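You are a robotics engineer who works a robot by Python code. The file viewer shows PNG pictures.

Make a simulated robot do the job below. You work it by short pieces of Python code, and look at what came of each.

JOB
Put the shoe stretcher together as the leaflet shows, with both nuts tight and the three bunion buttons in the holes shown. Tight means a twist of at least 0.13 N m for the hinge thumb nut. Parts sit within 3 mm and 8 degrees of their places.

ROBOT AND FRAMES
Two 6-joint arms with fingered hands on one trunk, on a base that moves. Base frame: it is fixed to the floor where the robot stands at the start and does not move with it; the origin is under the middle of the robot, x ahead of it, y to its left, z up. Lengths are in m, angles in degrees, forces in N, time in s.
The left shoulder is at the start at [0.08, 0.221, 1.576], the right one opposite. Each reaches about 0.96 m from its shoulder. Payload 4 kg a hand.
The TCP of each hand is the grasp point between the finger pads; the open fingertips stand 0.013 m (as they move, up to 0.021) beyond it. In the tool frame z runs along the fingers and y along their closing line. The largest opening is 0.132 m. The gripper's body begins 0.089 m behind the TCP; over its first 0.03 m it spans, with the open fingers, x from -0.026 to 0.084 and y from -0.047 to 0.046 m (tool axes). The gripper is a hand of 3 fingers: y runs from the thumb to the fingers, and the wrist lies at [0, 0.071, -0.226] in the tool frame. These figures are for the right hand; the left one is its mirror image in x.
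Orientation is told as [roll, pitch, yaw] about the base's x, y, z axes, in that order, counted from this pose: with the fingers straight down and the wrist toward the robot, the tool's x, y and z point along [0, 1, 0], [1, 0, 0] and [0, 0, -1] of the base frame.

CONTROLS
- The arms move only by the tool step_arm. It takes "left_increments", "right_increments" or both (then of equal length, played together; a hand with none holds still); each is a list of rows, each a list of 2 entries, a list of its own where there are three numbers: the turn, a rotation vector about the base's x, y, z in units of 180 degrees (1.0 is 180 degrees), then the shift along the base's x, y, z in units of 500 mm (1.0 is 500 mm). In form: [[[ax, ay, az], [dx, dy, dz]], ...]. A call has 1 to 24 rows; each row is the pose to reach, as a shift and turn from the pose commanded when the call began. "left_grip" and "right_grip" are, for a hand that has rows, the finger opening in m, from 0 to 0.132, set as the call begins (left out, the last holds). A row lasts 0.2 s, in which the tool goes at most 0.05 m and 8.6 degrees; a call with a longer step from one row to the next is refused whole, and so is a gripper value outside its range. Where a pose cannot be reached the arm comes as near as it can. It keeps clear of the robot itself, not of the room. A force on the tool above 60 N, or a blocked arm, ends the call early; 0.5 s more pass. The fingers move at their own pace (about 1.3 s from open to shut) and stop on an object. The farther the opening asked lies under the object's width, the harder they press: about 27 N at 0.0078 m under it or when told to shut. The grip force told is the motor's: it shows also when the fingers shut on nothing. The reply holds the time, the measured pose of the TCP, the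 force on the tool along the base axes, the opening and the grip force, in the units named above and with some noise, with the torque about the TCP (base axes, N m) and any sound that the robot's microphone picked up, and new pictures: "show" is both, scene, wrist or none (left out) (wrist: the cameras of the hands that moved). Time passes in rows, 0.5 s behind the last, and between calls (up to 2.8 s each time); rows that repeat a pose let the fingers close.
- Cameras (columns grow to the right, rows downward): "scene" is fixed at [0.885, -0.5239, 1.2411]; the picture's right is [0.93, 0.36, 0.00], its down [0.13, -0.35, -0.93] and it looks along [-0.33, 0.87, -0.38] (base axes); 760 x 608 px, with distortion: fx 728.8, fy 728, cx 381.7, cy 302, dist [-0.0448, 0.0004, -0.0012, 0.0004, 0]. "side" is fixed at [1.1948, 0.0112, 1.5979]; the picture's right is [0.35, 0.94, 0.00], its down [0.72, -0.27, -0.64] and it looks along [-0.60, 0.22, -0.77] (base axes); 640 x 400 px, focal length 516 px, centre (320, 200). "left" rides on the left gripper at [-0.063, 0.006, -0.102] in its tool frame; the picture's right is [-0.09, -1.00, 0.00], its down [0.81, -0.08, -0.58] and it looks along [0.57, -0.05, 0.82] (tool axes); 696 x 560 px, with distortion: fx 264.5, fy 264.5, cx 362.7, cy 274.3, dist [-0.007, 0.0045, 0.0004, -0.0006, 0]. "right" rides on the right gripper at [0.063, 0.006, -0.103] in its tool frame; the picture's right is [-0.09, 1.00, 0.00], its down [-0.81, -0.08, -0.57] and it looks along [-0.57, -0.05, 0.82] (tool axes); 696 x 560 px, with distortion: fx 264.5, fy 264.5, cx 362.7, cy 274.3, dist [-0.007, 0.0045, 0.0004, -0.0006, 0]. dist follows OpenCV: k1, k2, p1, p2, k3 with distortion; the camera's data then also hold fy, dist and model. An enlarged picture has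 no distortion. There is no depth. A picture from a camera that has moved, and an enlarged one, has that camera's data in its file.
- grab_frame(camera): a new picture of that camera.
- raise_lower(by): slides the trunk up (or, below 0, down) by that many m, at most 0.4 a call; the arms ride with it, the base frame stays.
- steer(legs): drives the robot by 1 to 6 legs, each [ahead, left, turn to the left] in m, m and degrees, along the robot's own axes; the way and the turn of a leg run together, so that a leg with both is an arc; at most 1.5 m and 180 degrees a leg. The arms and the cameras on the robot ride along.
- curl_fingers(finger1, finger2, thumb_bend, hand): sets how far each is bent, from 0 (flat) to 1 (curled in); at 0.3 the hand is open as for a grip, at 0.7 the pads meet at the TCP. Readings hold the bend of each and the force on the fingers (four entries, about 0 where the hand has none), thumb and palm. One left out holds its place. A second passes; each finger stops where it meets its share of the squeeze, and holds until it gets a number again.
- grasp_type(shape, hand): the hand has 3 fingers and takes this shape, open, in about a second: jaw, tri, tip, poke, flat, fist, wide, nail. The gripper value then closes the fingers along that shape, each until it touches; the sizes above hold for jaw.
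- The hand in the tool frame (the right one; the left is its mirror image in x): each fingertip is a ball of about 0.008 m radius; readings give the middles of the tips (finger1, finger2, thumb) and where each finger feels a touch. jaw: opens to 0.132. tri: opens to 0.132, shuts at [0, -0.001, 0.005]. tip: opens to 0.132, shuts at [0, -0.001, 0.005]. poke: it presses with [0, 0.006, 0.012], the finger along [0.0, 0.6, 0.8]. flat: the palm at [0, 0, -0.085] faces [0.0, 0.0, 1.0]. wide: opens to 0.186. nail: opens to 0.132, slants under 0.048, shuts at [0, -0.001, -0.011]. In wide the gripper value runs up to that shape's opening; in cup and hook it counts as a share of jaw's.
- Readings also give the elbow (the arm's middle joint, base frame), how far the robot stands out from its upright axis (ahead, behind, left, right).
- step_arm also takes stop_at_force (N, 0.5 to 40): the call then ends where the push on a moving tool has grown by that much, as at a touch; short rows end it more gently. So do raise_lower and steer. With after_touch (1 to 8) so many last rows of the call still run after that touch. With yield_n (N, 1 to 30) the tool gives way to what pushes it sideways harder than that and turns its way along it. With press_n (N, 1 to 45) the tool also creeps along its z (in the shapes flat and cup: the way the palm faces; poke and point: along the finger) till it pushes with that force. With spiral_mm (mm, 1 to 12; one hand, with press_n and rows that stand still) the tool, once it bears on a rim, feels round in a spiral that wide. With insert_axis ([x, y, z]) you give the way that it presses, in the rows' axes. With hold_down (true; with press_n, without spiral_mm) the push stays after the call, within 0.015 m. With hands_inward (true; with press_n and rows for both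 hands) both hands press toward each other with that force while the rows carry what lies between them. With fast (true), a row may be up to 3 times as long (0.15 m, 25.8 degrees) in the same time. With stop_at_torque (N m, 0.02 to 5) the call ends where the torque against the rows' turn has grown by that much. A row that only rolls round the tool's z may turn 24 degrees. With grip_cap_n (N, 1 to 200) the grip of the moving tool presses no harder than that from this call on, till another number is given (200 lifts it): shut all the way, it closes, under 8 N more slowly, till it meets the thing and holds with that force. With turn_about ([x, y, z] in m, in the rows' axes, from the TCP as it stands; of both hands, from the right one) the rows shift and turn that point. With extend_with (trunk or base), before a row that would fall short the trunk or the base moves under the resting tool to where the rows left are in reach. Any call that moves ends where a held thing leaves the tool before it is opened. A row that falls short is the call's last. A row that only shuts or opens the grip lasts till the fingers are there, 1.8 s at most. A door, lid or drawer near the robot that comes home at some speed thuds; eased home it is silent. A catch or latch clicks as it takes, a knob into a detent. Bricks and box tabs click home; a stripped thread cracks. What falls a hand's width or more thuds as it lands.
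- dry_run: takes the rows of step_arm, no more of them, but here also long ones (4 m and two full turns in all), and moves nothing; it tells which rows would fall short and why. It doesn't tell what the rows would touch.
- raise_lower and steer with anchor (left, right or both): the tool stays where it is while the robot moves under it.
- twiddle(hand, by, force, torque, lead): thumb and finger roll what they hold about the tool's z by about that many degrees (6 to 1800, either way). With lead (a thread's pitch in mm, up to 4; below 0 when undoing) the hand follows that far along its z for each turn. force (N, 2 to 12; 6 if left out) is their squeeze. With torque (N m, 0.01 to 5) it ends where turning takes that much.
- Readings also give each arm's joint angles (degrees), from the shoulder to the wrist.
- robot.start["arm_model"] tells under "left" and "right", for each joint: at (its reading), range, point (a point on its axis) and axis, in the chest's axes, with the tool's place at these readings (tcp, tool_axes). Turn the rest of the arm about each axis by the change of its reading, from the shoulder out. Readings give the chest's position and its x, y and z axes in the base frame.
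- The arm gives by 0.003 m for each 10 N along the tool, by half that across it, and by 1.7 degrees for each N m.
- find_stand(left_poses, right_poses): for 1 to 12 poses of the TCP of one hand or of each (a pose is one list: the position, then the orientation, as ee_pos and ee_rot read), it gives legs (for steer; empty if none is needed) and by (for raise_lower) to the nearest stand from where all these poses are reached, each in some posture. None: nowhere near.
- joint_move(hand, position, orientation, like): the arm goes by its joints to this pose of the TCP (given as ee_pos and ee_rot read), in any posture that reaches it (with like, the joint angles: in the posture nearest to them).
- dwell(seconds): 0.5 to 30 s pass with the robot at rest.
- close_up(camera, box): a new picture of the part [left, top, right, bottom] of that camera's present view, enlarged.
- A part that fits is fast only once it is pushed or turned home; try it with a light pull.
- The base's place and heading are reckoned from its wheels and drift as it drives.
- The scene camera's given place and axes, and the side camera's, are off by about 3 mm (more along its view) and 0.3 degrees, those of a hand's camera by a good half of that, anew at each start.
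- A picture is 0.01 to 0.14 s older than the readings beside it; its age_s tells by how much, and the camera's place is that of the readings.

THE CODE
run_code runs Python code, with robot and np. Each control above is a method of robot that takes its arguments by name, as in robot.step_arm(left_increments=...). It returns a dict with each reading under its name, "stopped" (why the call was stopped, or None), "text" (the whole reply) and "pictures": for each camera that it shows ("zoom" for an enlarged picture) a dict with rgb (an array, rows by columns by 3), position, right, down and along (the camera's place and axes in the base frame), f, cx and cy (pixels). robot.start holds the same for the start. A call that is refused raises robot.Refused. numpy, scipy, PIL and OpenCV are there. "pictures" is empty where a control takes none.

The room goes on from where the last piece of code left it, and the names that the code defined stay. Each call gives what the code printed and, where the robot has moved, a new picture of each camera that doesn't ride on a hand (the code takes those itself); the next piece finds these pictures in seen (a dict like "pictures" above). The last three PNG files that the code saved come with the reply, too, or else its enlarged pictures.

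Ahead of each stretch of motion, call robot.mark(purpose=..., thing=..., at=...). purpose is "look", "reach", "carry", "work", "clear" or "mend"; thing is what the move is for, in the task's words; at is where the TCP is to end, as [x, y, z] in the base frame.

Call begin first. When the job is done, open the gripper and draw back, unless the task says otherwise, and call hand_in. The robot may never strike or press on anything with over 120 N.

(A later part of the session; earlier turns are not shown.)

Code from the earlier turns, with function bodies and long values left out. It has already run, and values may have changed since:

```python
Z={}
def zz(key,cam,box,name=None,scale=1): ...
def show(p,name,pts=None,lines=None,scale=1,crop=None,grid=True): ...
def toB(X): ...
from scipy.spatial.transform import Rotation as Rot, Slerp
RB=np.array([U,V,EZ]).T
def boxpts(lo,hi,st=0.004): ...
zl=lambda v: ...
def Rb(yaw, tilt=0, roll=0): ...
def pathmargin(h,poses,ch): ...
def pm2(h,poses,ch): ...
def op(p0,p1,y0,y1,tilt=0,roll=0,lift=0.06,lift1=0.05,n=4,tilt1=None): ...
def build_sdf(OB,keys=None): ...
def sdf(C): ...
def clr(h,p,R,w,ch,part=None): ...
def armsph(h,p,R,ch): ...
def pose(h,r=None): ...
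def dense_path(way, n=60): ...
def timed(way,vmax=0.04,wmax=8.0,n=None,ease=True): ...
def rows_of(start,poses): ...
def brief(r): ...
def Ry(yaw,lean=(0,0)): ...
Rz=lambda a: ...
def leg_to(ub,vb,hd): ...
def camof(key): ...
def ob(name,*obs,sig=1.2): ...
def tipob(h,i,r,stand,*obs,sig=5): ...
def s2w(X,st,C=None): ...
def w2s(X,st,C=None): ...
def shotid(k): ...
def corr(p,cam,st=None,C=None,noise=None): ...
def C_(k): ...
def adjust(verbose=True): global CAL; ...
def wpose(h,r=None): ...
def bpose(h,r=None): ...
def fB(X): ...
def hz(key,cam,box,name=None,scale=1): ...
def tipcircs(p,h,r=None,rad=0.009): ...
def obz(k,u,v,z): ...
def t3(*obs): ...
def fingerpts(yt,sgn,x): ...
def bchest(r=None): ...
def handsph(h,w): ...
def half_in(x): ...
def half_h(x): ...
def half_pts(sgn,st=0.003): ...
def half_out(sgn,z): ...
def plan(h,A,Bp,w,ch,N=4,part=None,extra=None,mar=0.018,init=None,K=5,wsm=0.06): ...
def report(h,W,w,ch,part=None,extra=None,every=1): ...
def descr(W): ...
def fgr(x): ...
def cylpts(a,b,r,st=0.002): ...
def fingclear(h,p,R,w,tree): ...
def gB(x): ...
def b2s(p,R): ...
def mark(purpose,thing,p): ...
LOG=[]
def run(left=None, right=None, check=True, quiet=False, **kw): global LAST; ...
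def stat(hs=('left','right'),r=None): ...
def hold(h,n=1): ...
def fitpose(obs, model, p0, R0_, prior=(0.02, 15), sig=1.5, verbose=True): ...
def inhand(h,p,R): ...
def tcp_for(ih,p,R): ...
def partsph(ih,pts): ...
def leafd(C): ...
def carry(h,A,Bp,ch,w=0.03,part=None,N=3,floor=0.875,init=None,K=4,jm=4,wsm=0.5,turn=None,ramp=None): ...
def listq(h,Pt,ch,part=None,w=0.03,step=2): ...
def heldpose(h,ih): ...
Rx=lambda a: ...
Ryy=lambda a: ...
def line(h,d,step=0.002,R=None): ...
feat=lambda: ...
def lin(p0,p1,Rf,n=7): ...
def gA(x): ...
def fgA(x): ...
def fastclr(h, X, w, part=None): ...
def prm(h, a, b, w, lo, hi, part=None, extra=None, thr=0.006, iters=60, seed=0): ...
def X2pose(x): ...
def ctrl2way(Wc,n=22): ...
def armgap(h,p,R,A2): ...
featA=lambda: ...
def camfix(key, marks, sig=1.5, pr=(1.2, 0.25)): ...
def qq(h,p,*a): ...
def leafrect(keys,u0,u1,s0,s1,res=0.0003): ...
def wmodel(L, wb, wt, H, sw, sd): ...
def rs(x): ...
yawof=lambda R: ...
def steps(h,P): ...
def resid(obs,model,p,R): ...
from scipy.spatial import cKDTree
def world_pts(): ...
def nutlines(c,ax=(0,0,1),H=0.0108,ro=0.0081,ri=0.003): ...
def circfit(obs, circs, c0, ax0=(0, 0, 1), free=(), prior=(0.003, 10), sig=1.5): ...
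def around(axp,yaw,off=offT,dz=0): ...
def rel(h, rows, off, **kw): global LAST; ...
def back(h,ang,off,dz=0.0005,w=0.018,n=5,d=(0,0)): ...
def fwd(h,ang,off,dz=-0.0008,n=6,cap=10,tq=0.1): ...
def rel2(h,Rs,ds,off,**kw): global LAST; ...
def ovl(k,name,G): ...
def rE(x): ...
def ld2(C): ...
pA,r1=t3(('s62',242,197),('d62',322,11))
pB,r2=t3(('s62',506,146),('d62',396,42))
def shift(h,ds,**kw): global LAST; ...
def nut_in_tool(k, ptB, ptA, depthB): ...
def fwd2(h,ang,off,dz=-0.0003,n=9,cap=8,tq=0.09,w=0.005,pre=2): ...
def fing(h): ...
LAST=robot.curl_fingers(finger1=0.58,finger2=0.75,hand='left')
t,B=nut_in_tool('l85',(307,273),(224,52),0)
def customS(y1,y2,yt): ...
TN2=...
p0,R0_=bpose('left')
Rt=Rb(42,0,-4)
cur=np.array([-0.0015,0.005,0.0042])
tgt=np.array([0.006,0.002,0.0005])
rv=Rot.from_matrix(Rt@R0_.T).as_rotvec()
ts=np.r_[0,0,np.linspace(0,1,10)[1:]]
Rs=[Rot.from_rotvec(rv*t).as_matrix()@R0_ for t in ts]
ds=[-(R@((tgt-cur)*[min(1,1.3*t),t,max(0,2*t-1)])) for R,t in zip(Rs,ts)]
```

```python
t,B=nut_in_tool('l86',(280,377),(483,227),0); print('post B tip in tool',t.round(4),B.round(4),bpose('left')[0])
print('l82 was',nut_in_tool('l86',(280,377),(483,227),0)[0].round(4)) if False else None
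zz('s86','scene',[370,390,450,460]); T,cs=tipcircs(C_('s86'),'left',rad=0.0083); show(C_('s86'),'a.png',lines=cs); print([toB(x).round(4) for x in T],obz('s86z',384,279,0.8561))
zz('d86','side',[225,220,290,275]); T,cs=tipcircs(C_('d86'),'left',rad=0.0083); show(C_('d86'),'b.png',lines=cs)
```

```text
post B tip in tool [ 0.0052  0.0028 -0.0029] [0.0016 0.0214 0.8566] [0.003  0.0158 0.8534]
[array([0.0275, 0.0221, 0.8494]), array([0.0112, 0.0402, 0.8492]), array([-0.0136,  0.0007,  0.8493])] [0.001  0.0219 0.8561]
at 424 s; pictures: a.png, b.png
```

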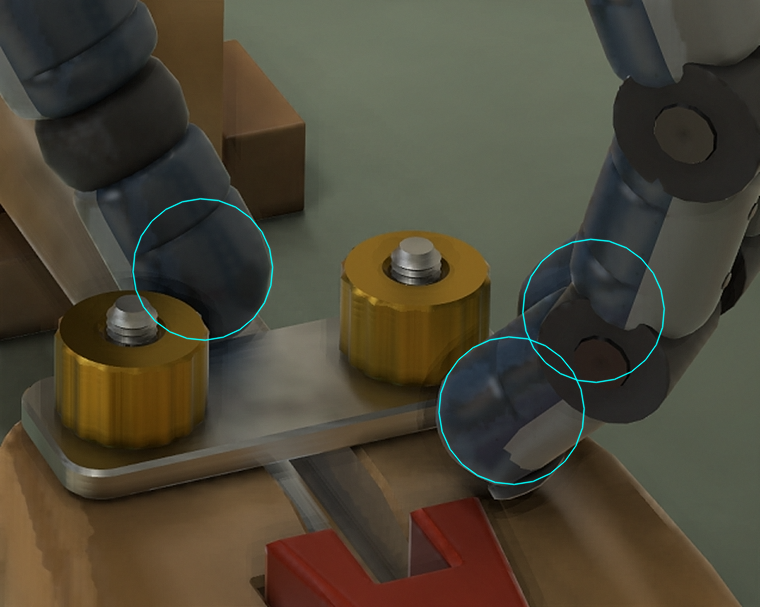

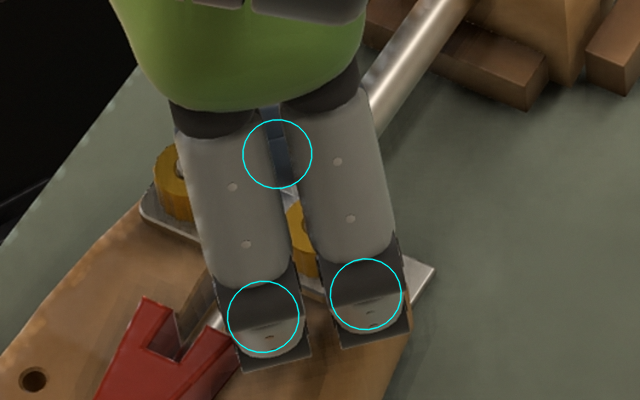

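```python
R0_=bpose('left')[1]; Rt=Rb(42,0,-4); rv=Rot.from_matrix(Rt@R0_.T).as_rotvec()
d=np.array([0,0,0.0023])-Rt[:,0]*0.0004
mark('work','second thumb nut',bpose('left')[0]+d)
rel2('left',[Rot.from_rotvec(rv*t).as_matrix()@R0_ for t in(0.5,1)],[d*0.6,d],(0.005,0.0028,0.007),grip_cap_n=18)
LAST=robot.curl_fingers(finger2=0.78,thumb_bend=0.8,hand='left'); LOG.append(LAST); stat(['left']); fing('left'); print(LAST['left_bend'])
hz('l87','left',[280,150,460,330],'c.png'); zz('s87z','scene',[390,400,438,440],'b.png')
```

```text
t 424.8 stopped: None
  left [0.0036 0.0154 0.8565] yaw 41.9 lean [-0.052 -0.054] F [ 0.1 -0.1 -0.8] M [0.03 0.03 0.02] w 0.0277 g 0.0 q [ -45.   25.   42.   14. -100.   23.]
t 426.0 stopped: None
  left [0.0017 0.0124 0.8562] yaw 42.1 lean [-0.047 -0.057] F [-5.9 -0.   5.3] M [0.05 0.02 0.05] w 0.0162 g 13.2 q [ -45.   25.   43.   14. -101.   23.]
['left_shape: fingers', 'left_finger forces: [0.1, 11.4, 0.0, 0.0, 15.0, 0.0]', 'left_fingertips: [[-0.0119, 0.0222, 0.0043], [0.0116, 0.0153, 0.0041], [-0.0003, -0.0065, 0.001]]', 'left_touch: [-, [0.0075, 0.0127, 0.0104], [0.0021, -0.0021, 0.0035]]']
[0.61, 0.66, 0.68]
at 426 s; pictures: scene, side, c.png, b.png
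```

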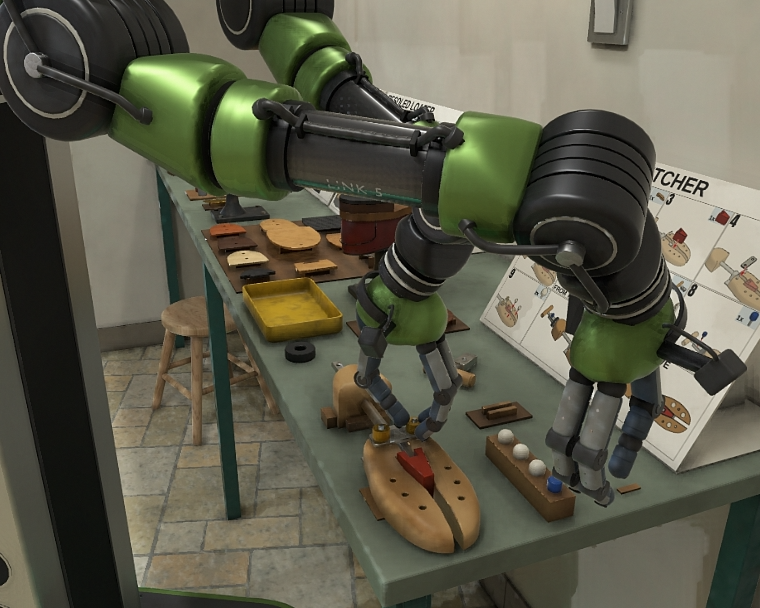

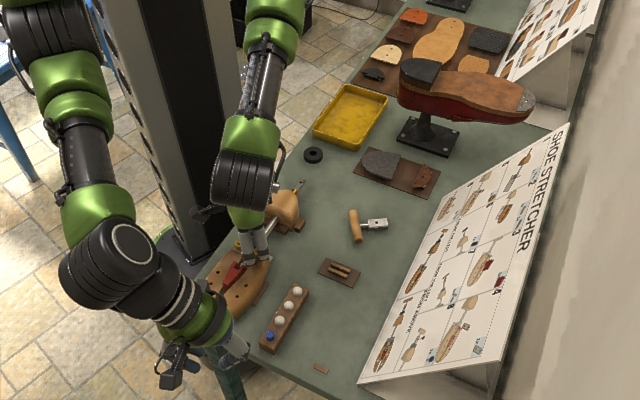

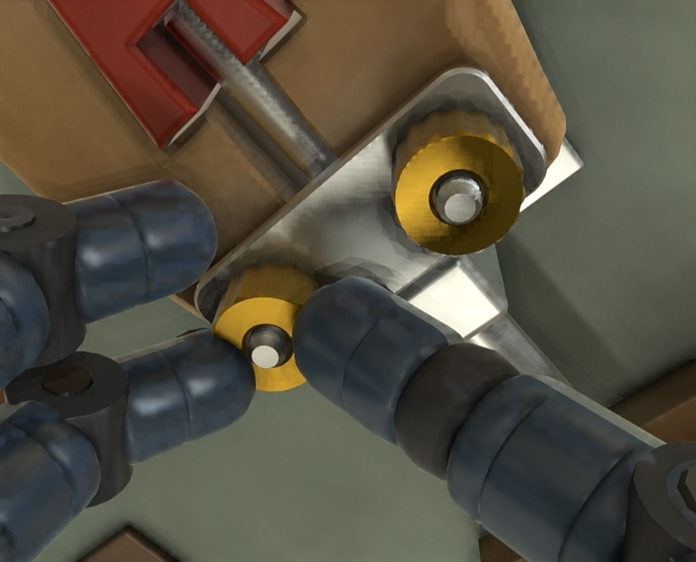

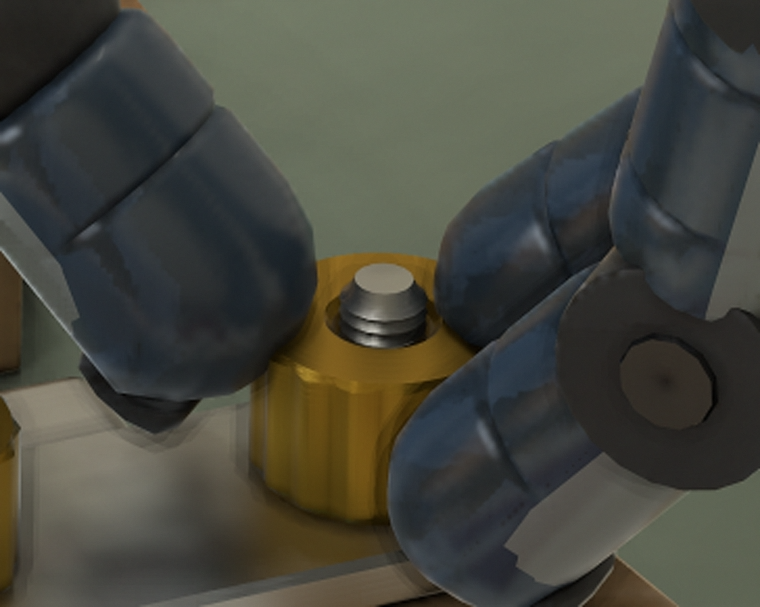

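```python
hz('l87z','left',[300,220,390,300],'a.png')
offP=(0.0052,0.005,0.007)
rel('left',[(-5*i,(0,0,-0.0001*i/2)) for i in range(1,12)],offP,stop_at_torque=0.15); fing('left')
hz('l88z','left',[300,220,390,300],'c.png'); zz('s88z','scene',[390,400,438,440],'b.png')
```

```text
t 428.7 stopped: None
  left [-0.0044  0.0185  0.8571] yaw -12.8 lean [-0.07   0.016] F [-6.9  1.3  9.7] M [0.03 0.   0.04] w 0.0157 g 14.4 q [ -50.   24.   45.  -15. -101.  -24.]
['left_shape: fingers', 'left_finger forces: [0.0, 9.4, 0.0, 0.0, 18.6, 0.0]', 'left_fingertips: [[-0.0119, 0.0222, 0.0043], [0.0116, 0.0153, 0.0041], [-0.0001, -0.006, -0.0001]]', 'left_touch: [-, [0.0082, 0.013, 0.0113], [0.0012, -0.0018, 0.0043]]']
at 429 s; pictures: scene, side, a.png, c.png, b.png
```

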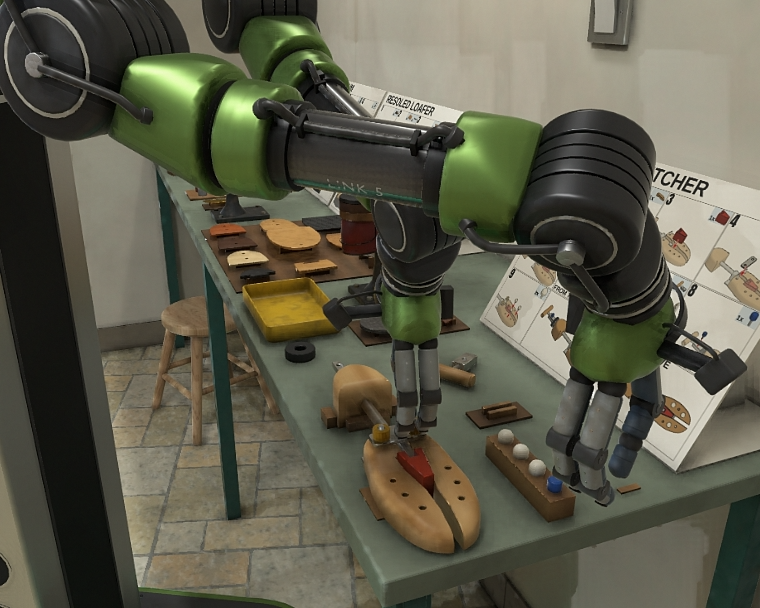

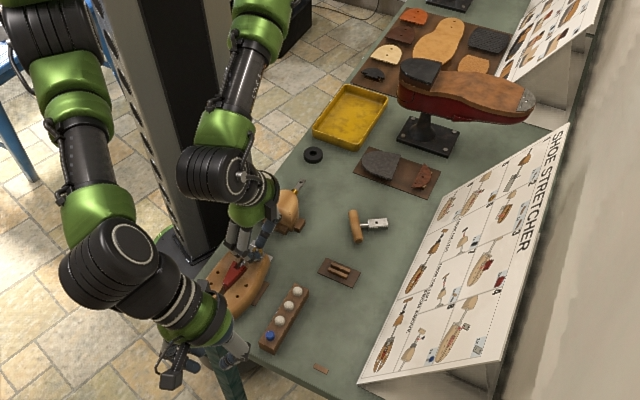

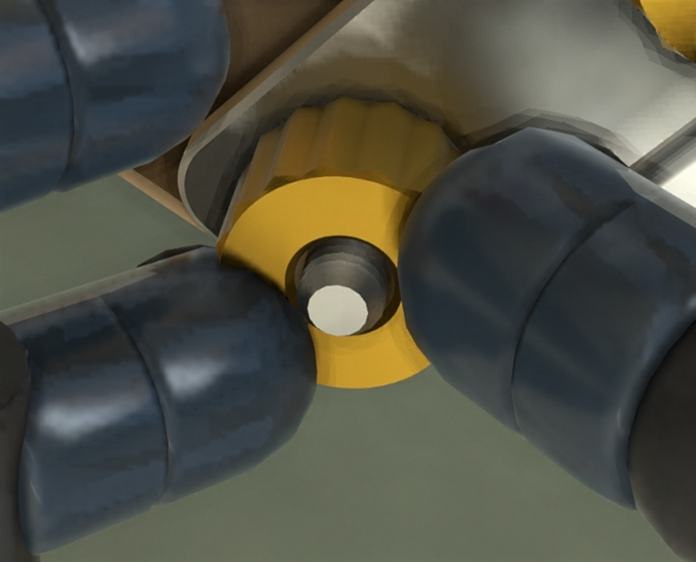

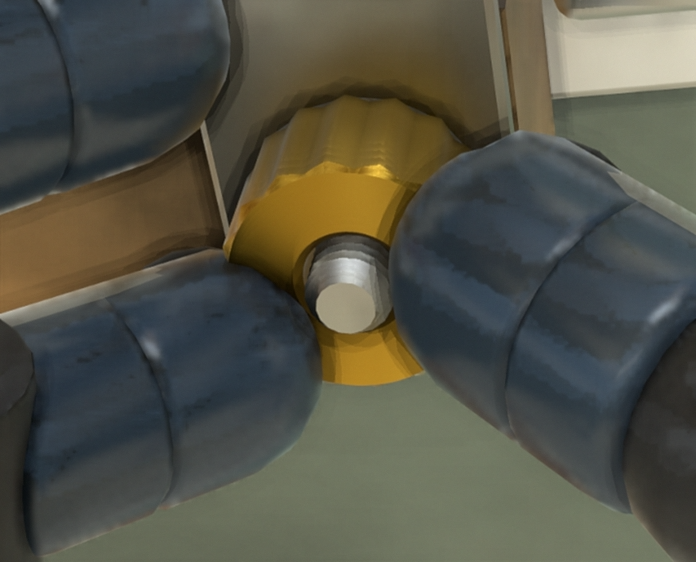

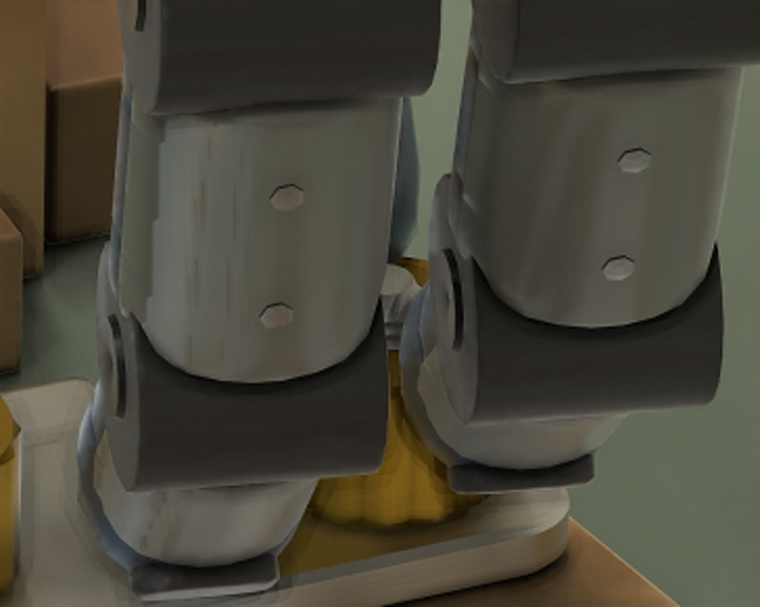

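```python
def nuttq(h,off):
    P,R=bpose(h); F=RB.T@np.array(LAST.get(h+'_mean force',LAST[h+'_force'])); r=R@np.array(off); return LAST[h+'_moment'][2]-(r[0]*F[1]-r[1]*F[0])
print('torque about the post',round(nuttq('left',offP),3))
def pinchstroke(ang_back,cap,ang,step,tq,dz=0.0):
    global LAST
    rel('left',[(0,(0,0,0))]*2+[(ang_back*t,(0,0,dz*t)) for t in np.linspace(0,1,6)[1:]],offP,left_grip=0.027,grip_cap_n=cap)
    zz('s_open','scene',[390,400,438,440],'a.png'); hz('l_open','left',[280,150,460,330])
    LAST=robot.curl_fingers(finger2=0.78,thumb_bend=0.8,hand='left'); LOG.append(LAST); stat(['left']); fing('left')
    if max(LAST['left_finger forces'])>40: return
    hz('l_a','left',[300,220,390,300],'b.png'); n=int(round(ang/step))
    rel('left',[(-step*i,(0,0,0)) for i in range(1,n+1)],offP,stop_at_torque=tq); fing('left'); print('torque about the post',round(nuttq('left',offP),3))
    hz('l_b','left',[300,220,390,300],'c.png')
pinchstroke(56,21,56,4,0.15)
```

```text
torque about the post 0.005
t 431.3 stopped: None
  left [0.004  0.0154 0.8543] yaw 43.2 lean [-0.056 -0.055] F [-0.5 -0.1  0.9] M [-0.04 -0.02  0.01] w 0.0243 g 0.1 q [ -44.   25.   42.   14. -100.   24.]
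t 432.9 stopped: None
  left [0.0016 0.0128 0.855 ] yaw 43.2 lean [-0.052 -0.056] F [-6.  -2.6  4.1] M [ 0.13 -0.02  0.05] w 0.0143 g 15.6 q [ -45.   25.   43.   14. -100.   24.]
['left_shape: fingers', 'left_finger forces: [0.1, 13.1, 0.0, 0.0, 17.7, 0.1]', 'left_fingertips: [[-0.0119, 0.0222, 0.0043], [0.012, 0.016, 0.003], [0.0, -0.0035, -0.0013]]', 'left_touch: [-, [0.0081, 0.0141, 0.0104], [0.0029, -0.0025, 0.0063]]']
t 436.2 stopped: None
  left [-0.0056  0.0181  0.8551] yaw -12.6 lean [-0.07   0.014] F [-5.7 -0.2  3. ] M [-0.01 -0.04  0.09] w 0.0139 g 15.9 q [ -50.   24.   45.  -15. -101.  -24.]
['left_shape: fingers', 'left_finger forces: [0.1, 13.9, 0.0, 0.1, 18.0, 0.0]', 'left_fingertips: [[-0.0119, 0.0222, 0.0043], [0.012, 0.016, 0.003], [0.0, -0.0035, -0.0013]]', 'left_touch: [-, [0.0082, 0.0144, 0.0105], [0.0025, -0.0026, 0.0072]]']
torque about the post 0.069
at 436 s; pictures: scene, side, a.png, b.png, c.png
```

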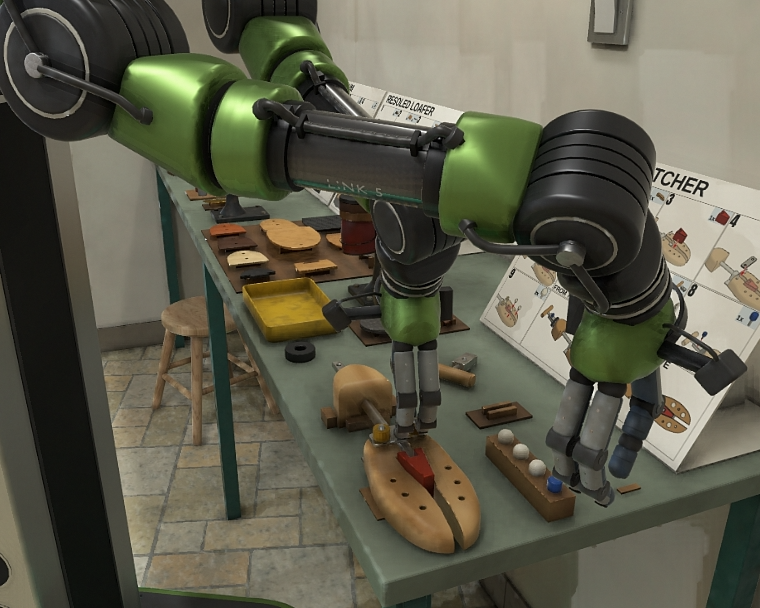

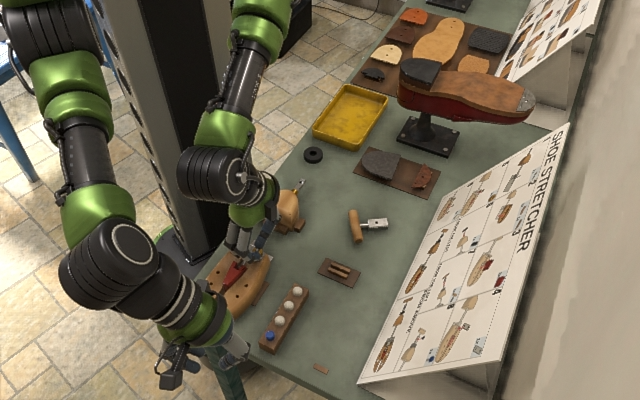

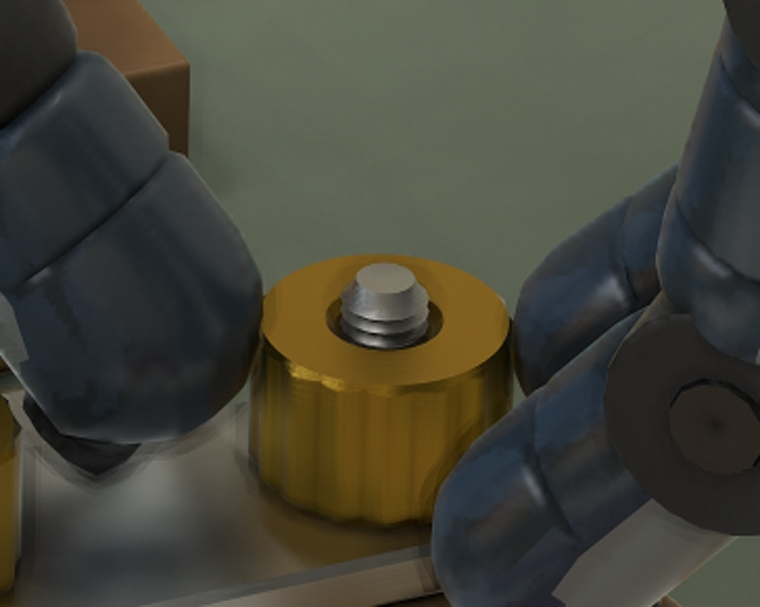

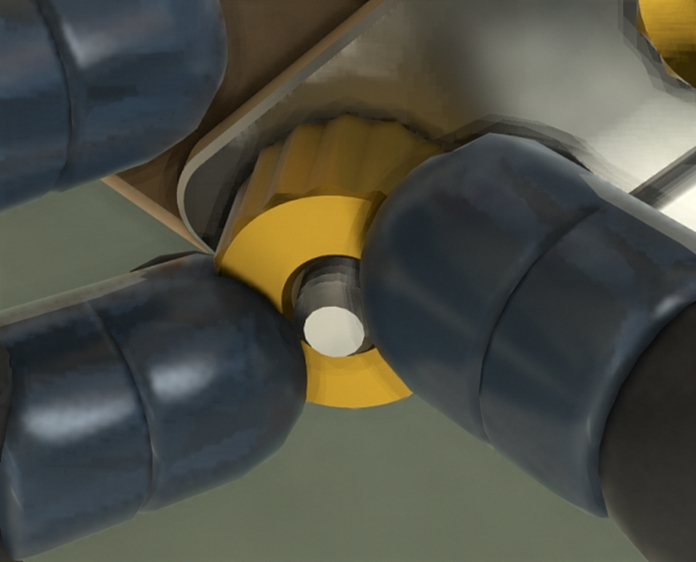

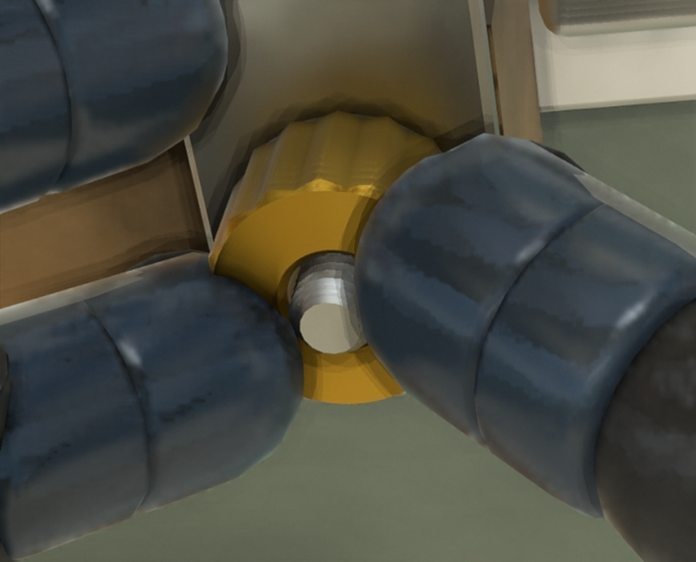

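```python
offP=(0.0055,0.0057,0.007)
pinchstroke(57,23,57,3,0.17)
```

```text
t 438.9 stopped: None
  left [0.0037 0.0137 0.8542] yaw 44.0 lean [-0.052 -0.055] F [ 0.5 -2.5  2.3] M [ 0.   -0.01 -0.01] w 0.0221 g 0.0 q [ -44.   25.   42.   15. -100.   24.]
t 439.9 stopped: None
  left [0.0047 0.0129 0.8543] yaw 44.0 lean [-0.05  -0.053] F [ 0.4 -5.4  4.1] M [0.02 0.01 0.01] w 0.0156 g 10.8 q [ -44.   25.   42.   15. -100.   24.]
['left_shape: fingers', 'left_finger forces: [0.0, 9.0, 0.0, 0.0, 13.5, 0.0]', 'left_fingertips: [[-0.0119, 0.0222, 0.0043], [0.012, 0.0184, 0.0045], [0.0001, -0.0059, 0.0012]]', 'left_touch: [-, [0.011, 0.0146, 0.005], [0.0031, -0.0016, 0.0019]]']
t 445.4 stopped: None
  left [-0.0027  0.0153  0.8565] yaw -12.9 lean [-0.071  0.025] F [-1.7 -7.6  3. ] M [-0.02  0.02  0.05] w 0.0144 g 11.4 q [ -50.   24.   45.  -15. -101.  -24.]
['left_shape: fingers', 'left_finger forces: [0.0, 8.1, 0.0, 0.0, 13.3, 0.0]', 'left_fingertips: [[-0.0119, 0.0222, 0.0043], [0.012, 0.0136, 0.0019], [-0.0005, -0.0046, 0.001]]', 'left_touch: [-, [0.012, 0.0121, 0.0043], [0.0058, -0.0037, 0.0104]]']
torque about the post 0.099
at 445 s; pictures: scene, side, a.png, b.png, c.png
```

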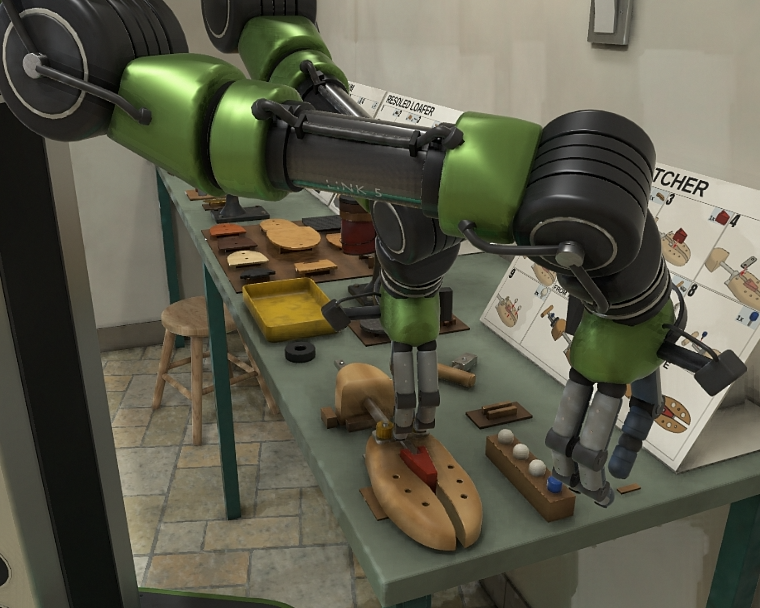

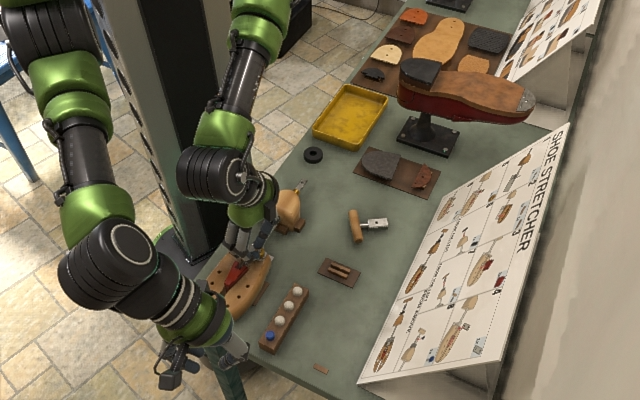

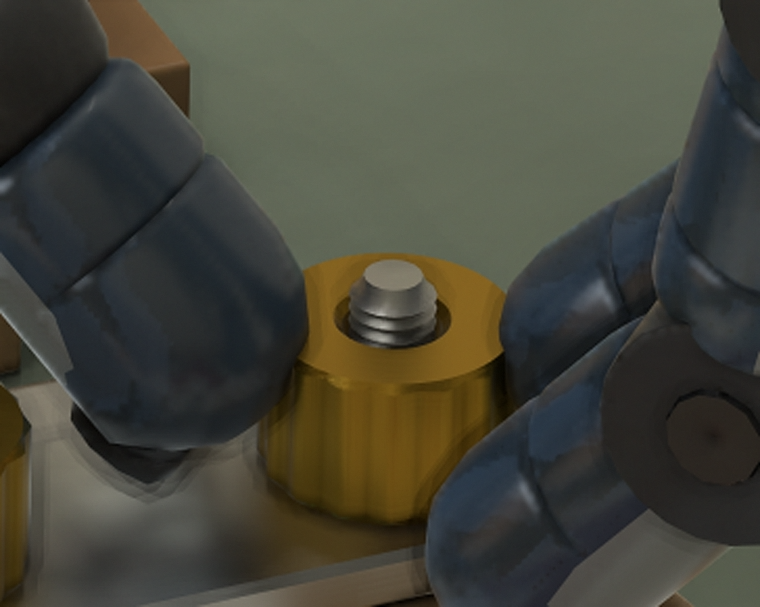

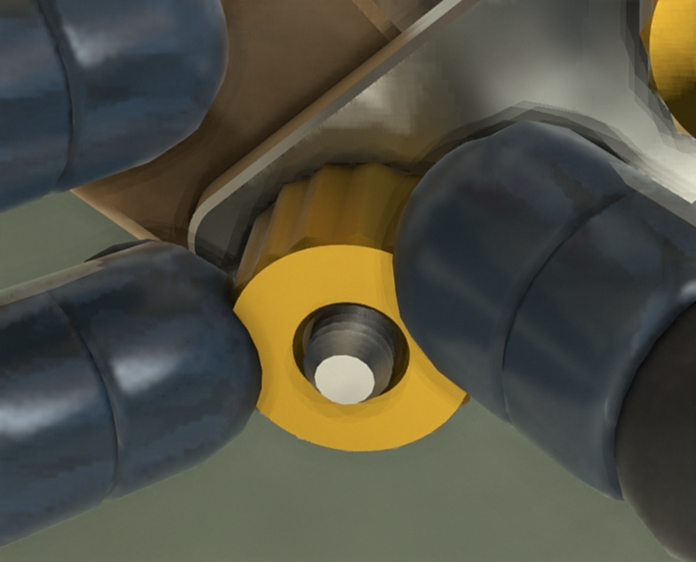

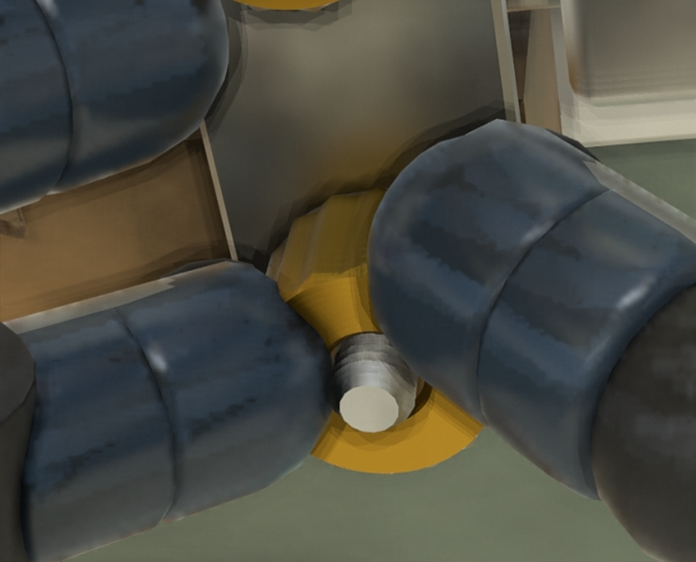

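```python
xv=Rb(44)[:,0]; d=xv*0.002+[0,0,0.002]
rel('left',[(0,(0,0,0.001)),(0,(0,0.001,0.002)),(0,(0,0.001,0.002))]+[(56*t,np.array([0,0.001,0.002])*(1-t)+d*t) for t in np.linspace(0,1,6)[1:]],(0.006,0.003,0.007),left_grip=0.028,grip_cap_n=23); fing('left')
hz('l89','left',[280,150,460,330],'c.png'); zz('s89z','scene',[390,400,438,440],'b.png'); zz('s89','scene',[315,360,515,570],'a.png')
```

```text
t 447.4 stopped: None
  left [0.0027 0.0186 0.857 ] yaw 43.2 lean [-0.055 -0.056] F [ 0.5  0.4 -0.7] M [ 0.03 -0.01 -0.02] w 0.0267 g 0.1 q [ -44.   25.   43.   14. -100.   24.]
['left_finger forces: [0.1, 0.0, 0.1, 0.1, 0.0, 0.1]', 'left_fingertips: [[-0.0119, 0.0222, 0.0043], [0.012, 0.0224, 0.0049], [0.0, -0.0229, 0.0038]]']
at 447 s; pictures: scene, side, c.png, b.png, a.png
```

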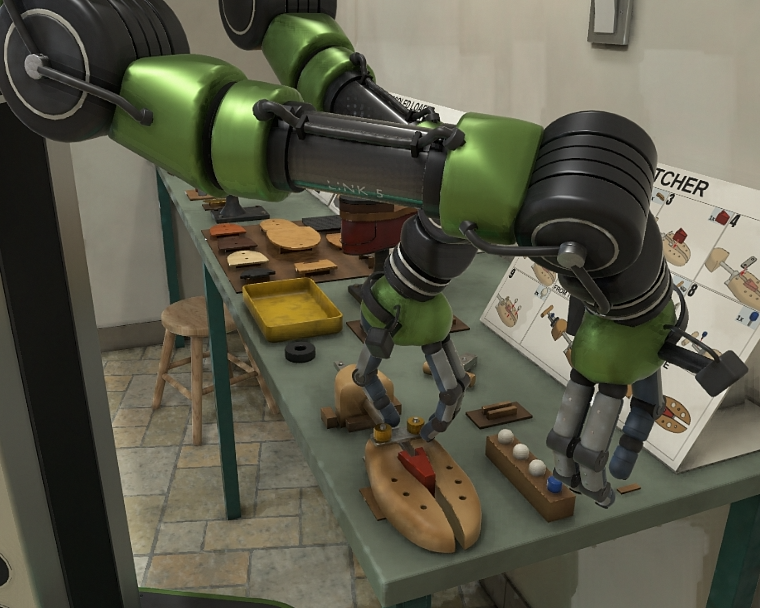

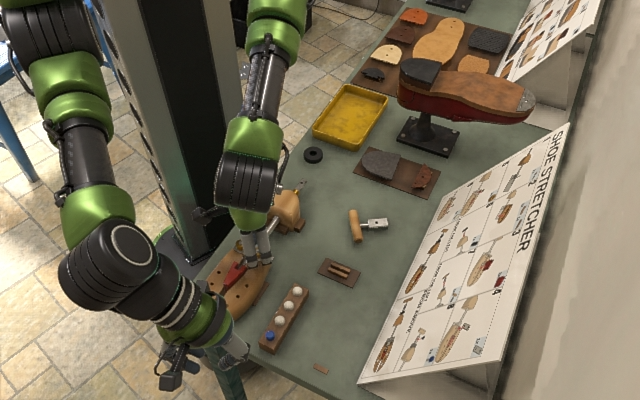

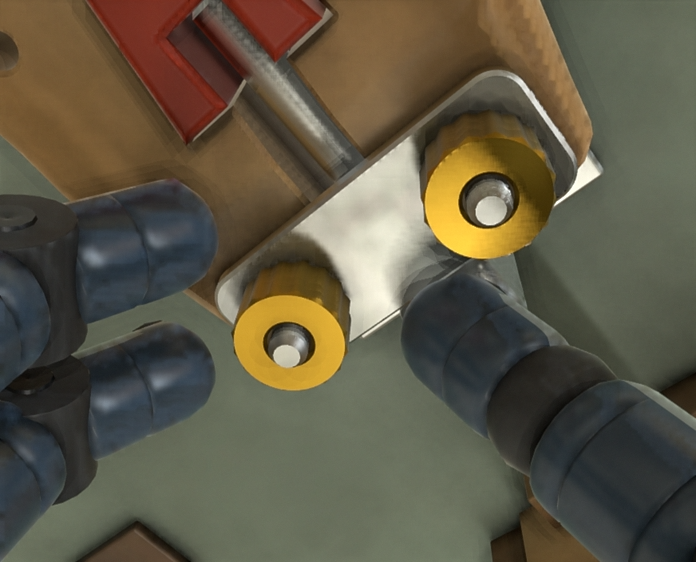

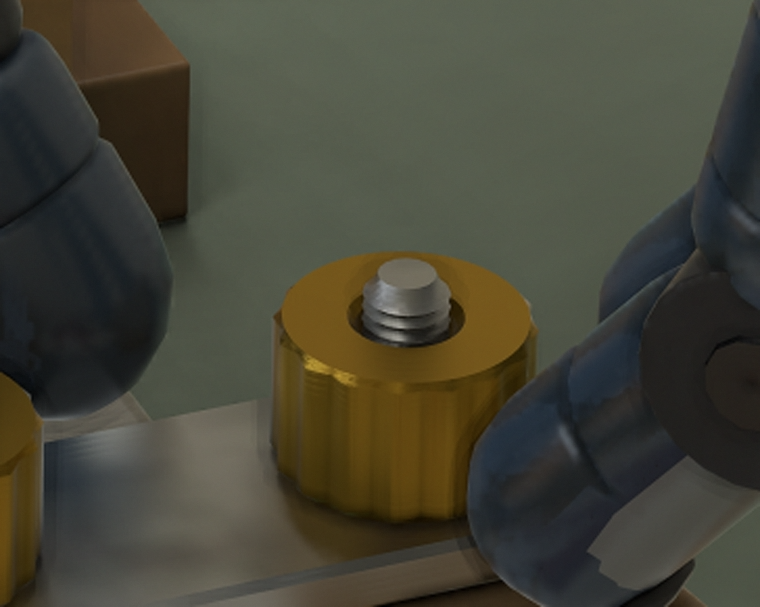

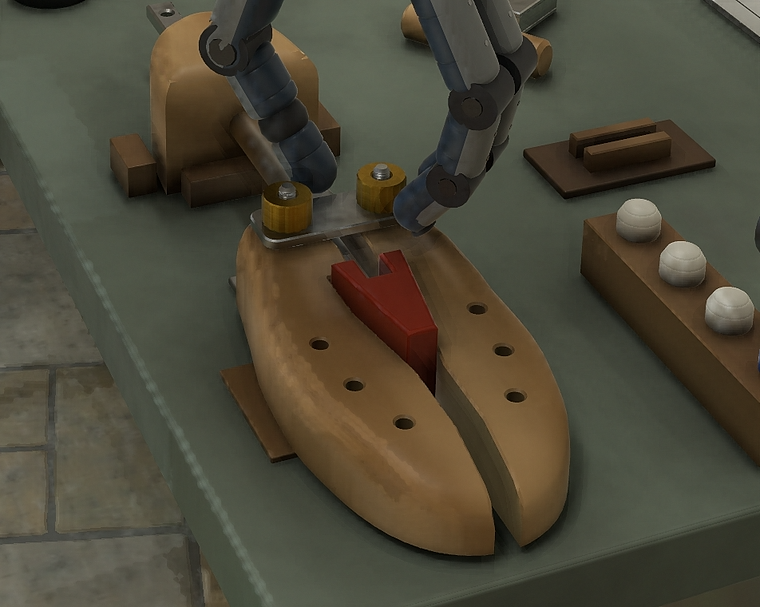

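```python
t,B=nut_in_tool('l89',(286,356),(491,211),0); print('post B tip in tool',t.round(4))
if abs(t[0]-0.005)<0.0015 and -0.0015<t[2]<0.002:
    LAST=robot.curl_fingers(finger2=0.8,thumb_bend=0.8,hand='left'); LOG.append(LAST); stat(['left']); fing('left')
    hz('l90a','left',[300,220,390,300],'b.png'); zz('s90z','scene',[390,400,438,440],'a.png')
```

```text
post B tip in tool [0.0029 0.0011 0.    ]
at 447 s; pictures: none, as the robot has not moved
```

```python
R0_=bpose('left')[1]; d=-R0_[:,0]*0.002-R0_[:,1]*0.0015; d[2]=-0.0005
shift('left',[d*0.6,d])
LAST=robot.curl_fingers(finger2=0.8,thumb_bend=0.8,hand='left'); LOG.append(LAST); stat(['left']); fing('left')
hz('l90a','left',[300,220,390,300],'b.png'); zz('s90z','scene',[390,400,438,440],'a.png')
```

```text
t 448.2 stopped: None
  left [0.0025 0.0157 0.8547] yaw 43.2 lean [-0.055 -0.054] F [-0.2  0.5  1.1] M [-0.01 -0.04  0.01] w 0.0267 g 0.1 q [ -44.   25.   43.   14. -100.   24.]
t 449.4 stopped: None
  left [-0.0007  0.0148  0.8571] yaw 43.1 lean [-0.047 -0.054] F [-8.3 -2.   6.5] M [0.08 0.07 0.04] w 0.015 g 14.9 q [ -44.   24.   44.   14. -101.   24.]
['left_shape: fingers', 'left_finger forces: [0.0, 11.1, 0.0, 0.1, 18.2, 0.0]', 'left_fingertips: [[-0.0119, 0.0222, 0.0043], [0.0121, 0.0147, 0.0043], [0.0003, -0.0052, 0.0001]]', 'left_touch: [-, [0.0066, 0.0139, 0.0123], [0.0012, -0.0023, 0.0049]]']
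at 449 s; pictures: scene, side, b.png, a.png
```

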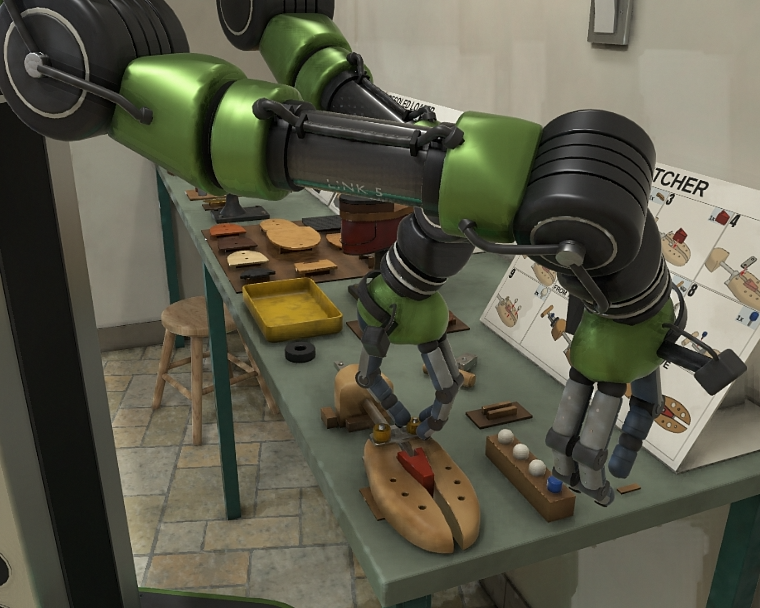

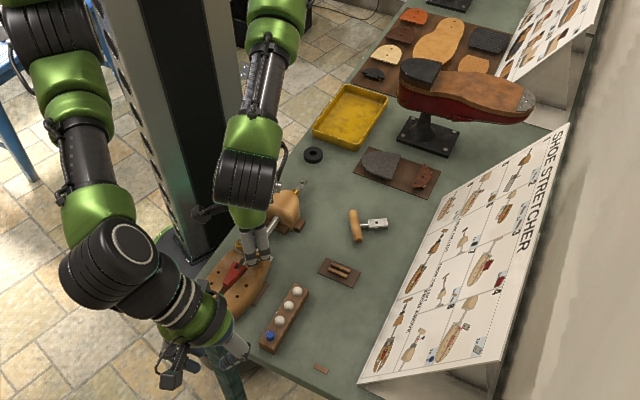

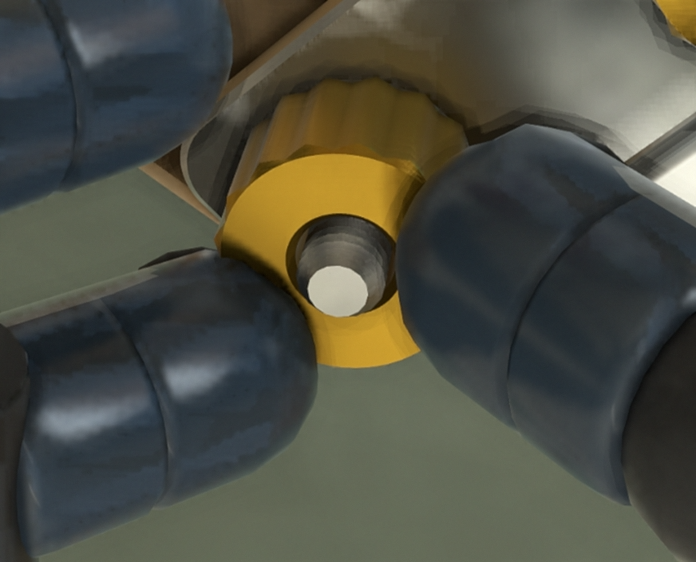

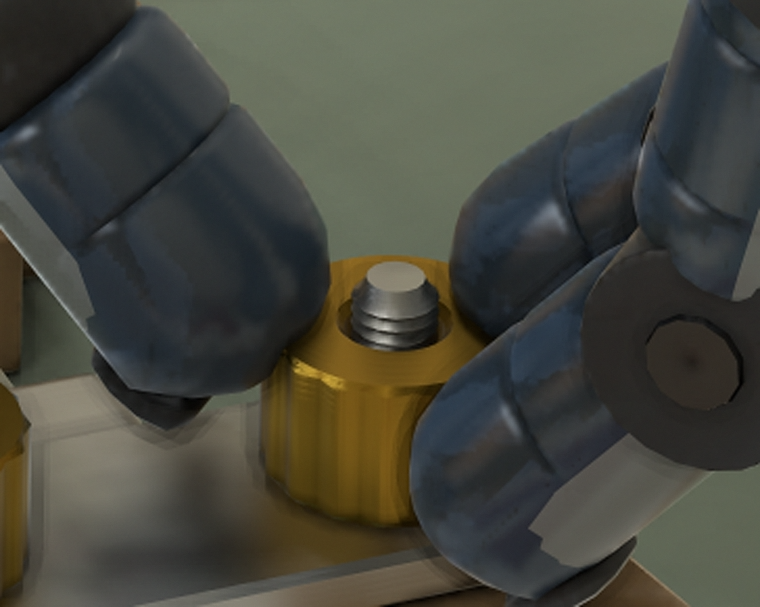

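```python
offP=(0.0045,0.0055,0.007)
rel('left',[(-2.5*i,(0,0,-0.00005*i)) for i in range(1,11)]+[(-25,(0,0,-0.0005))]*2,(0.005,0.003,0.007),stop_at_torque=0.2); fing('left'); print('torque about the post',round(nuttq('left',offP),3))
hz('l90b','left',[300,220,390,300],'c.png'); show(Z['l90a'],'b.png'); zz('s90y','scene',[390,400,438,440],'a.png')
```

```text
t 453.7 stopped: None
  left [-0.0019  0.016   0.8582] yaw 18.3 lean [-0.066 -0.027] F [-6.6 -0.3 11.7] M [0.06 0.11 0.18] w 0.0139 g 20.2 q [ -47.   26.   42.    1. -104.    3.]
['left_shape: fingers', 'left_finger forces: [0.0, 14.8, 0.1, 0.0, 25.1, 0.0]', 'left_fingertips: [[-0.0119, 0.0222, 0.0043], [0.0121, 0.0147, 0.0043], [0.0002, -0.0039, 0.0005]]', 'left_touch: [-, [0.0065, 0.0139, 0.0117], [0.0027, -0.0031, 0.0071]]']
torque about the post 0.146
at 454 s; pictures: scene, side, c.png, b.png, a.png
```

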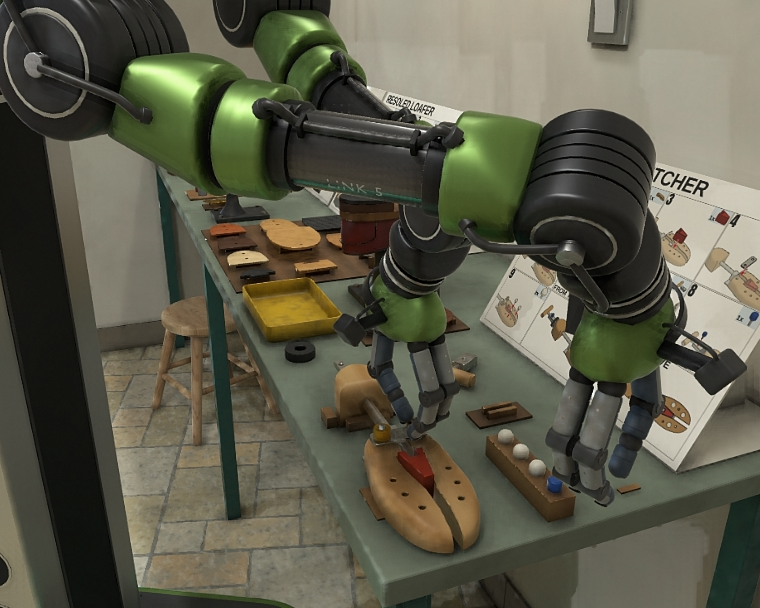

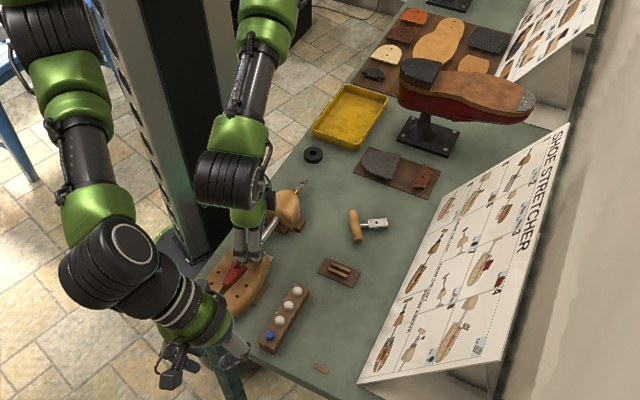

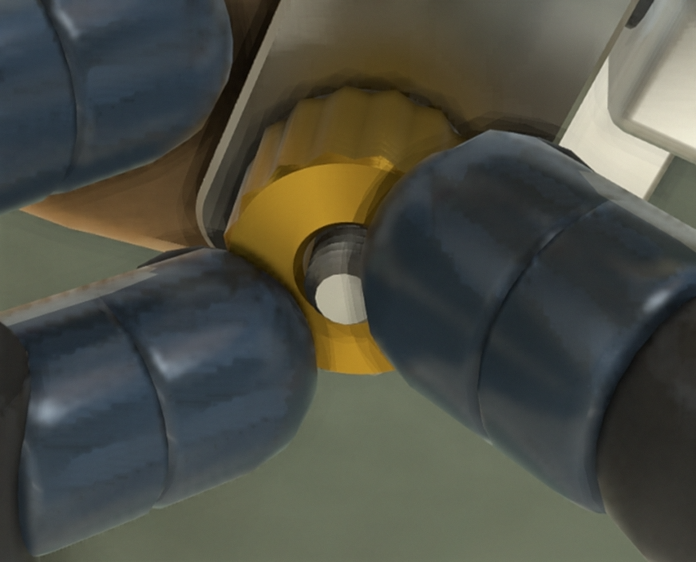

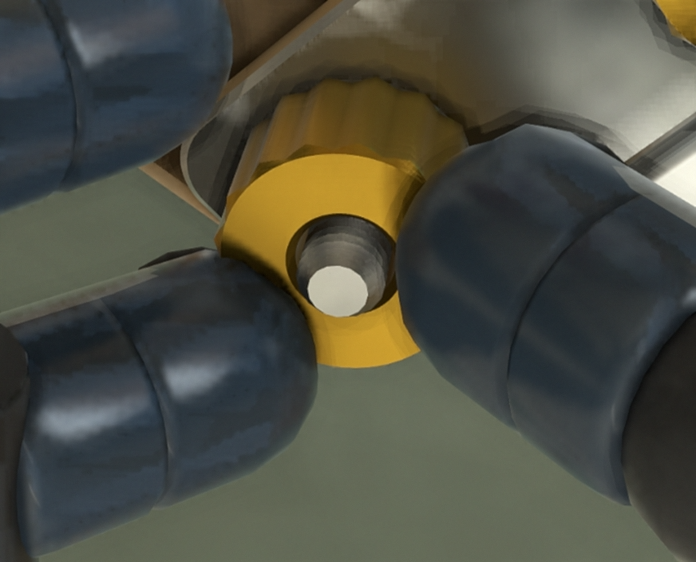

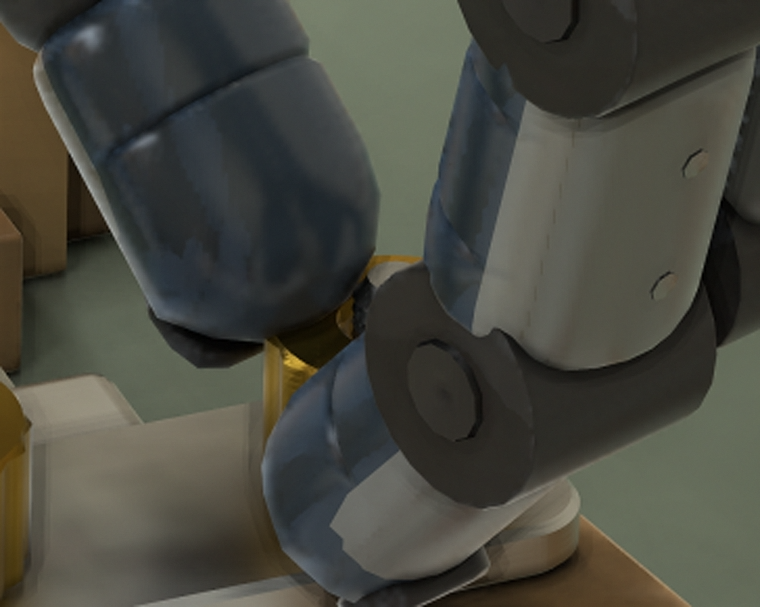

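```python
import inspect
hz('l91a','left',[300,220,390,300],'a.png')
zz('s91a','scene',[390,400,438,440],'b.png')
P,R=bpose('left')
print(nuttq('left',offP))
mark('work','hinge thumb nut',P)
r=rel('left',[(-2.5*i,(0,0,0)) for i in range(1,9)]+[(-20,(0,0,0))]*2,(0.005,0.003,0.007),stop_at_torque=0.12)
print(nuttq('left',offP)); fing('left')
hz('l91b','left',[300,220,390,300],'c.png')
```

```text
0.1456312440341896
t 455.9 stopped: None
  left [-0.0037  0.0176  0.8572] yaw -1.4 lean [-0.068 -0.002] F [-6.   2.2 11.6] M [0.06 0.03 0.23] w 0.0138 g 22.3 q [ -49.   25.   43.   -9. -103.  -14.]
0.19410497331325954
['left_shape: fingers', 'left_finger forces: [0.0, 17.2, 0.0, 0.1, 27.2, 0.1]', 'left_fingertips: [[-0.0119, 0.0222, 0.0043], [0.0121, 0.0147, 0.0043], [0.0002, -0.0039, 0.0005]]', 'left_touch: [-, [0.0073, 0.0134, 0.0115], [0.0014, -0.0026, 0.0083]]']
at 456 s; pictures: scene, side, a.png, b.png, c.png
```

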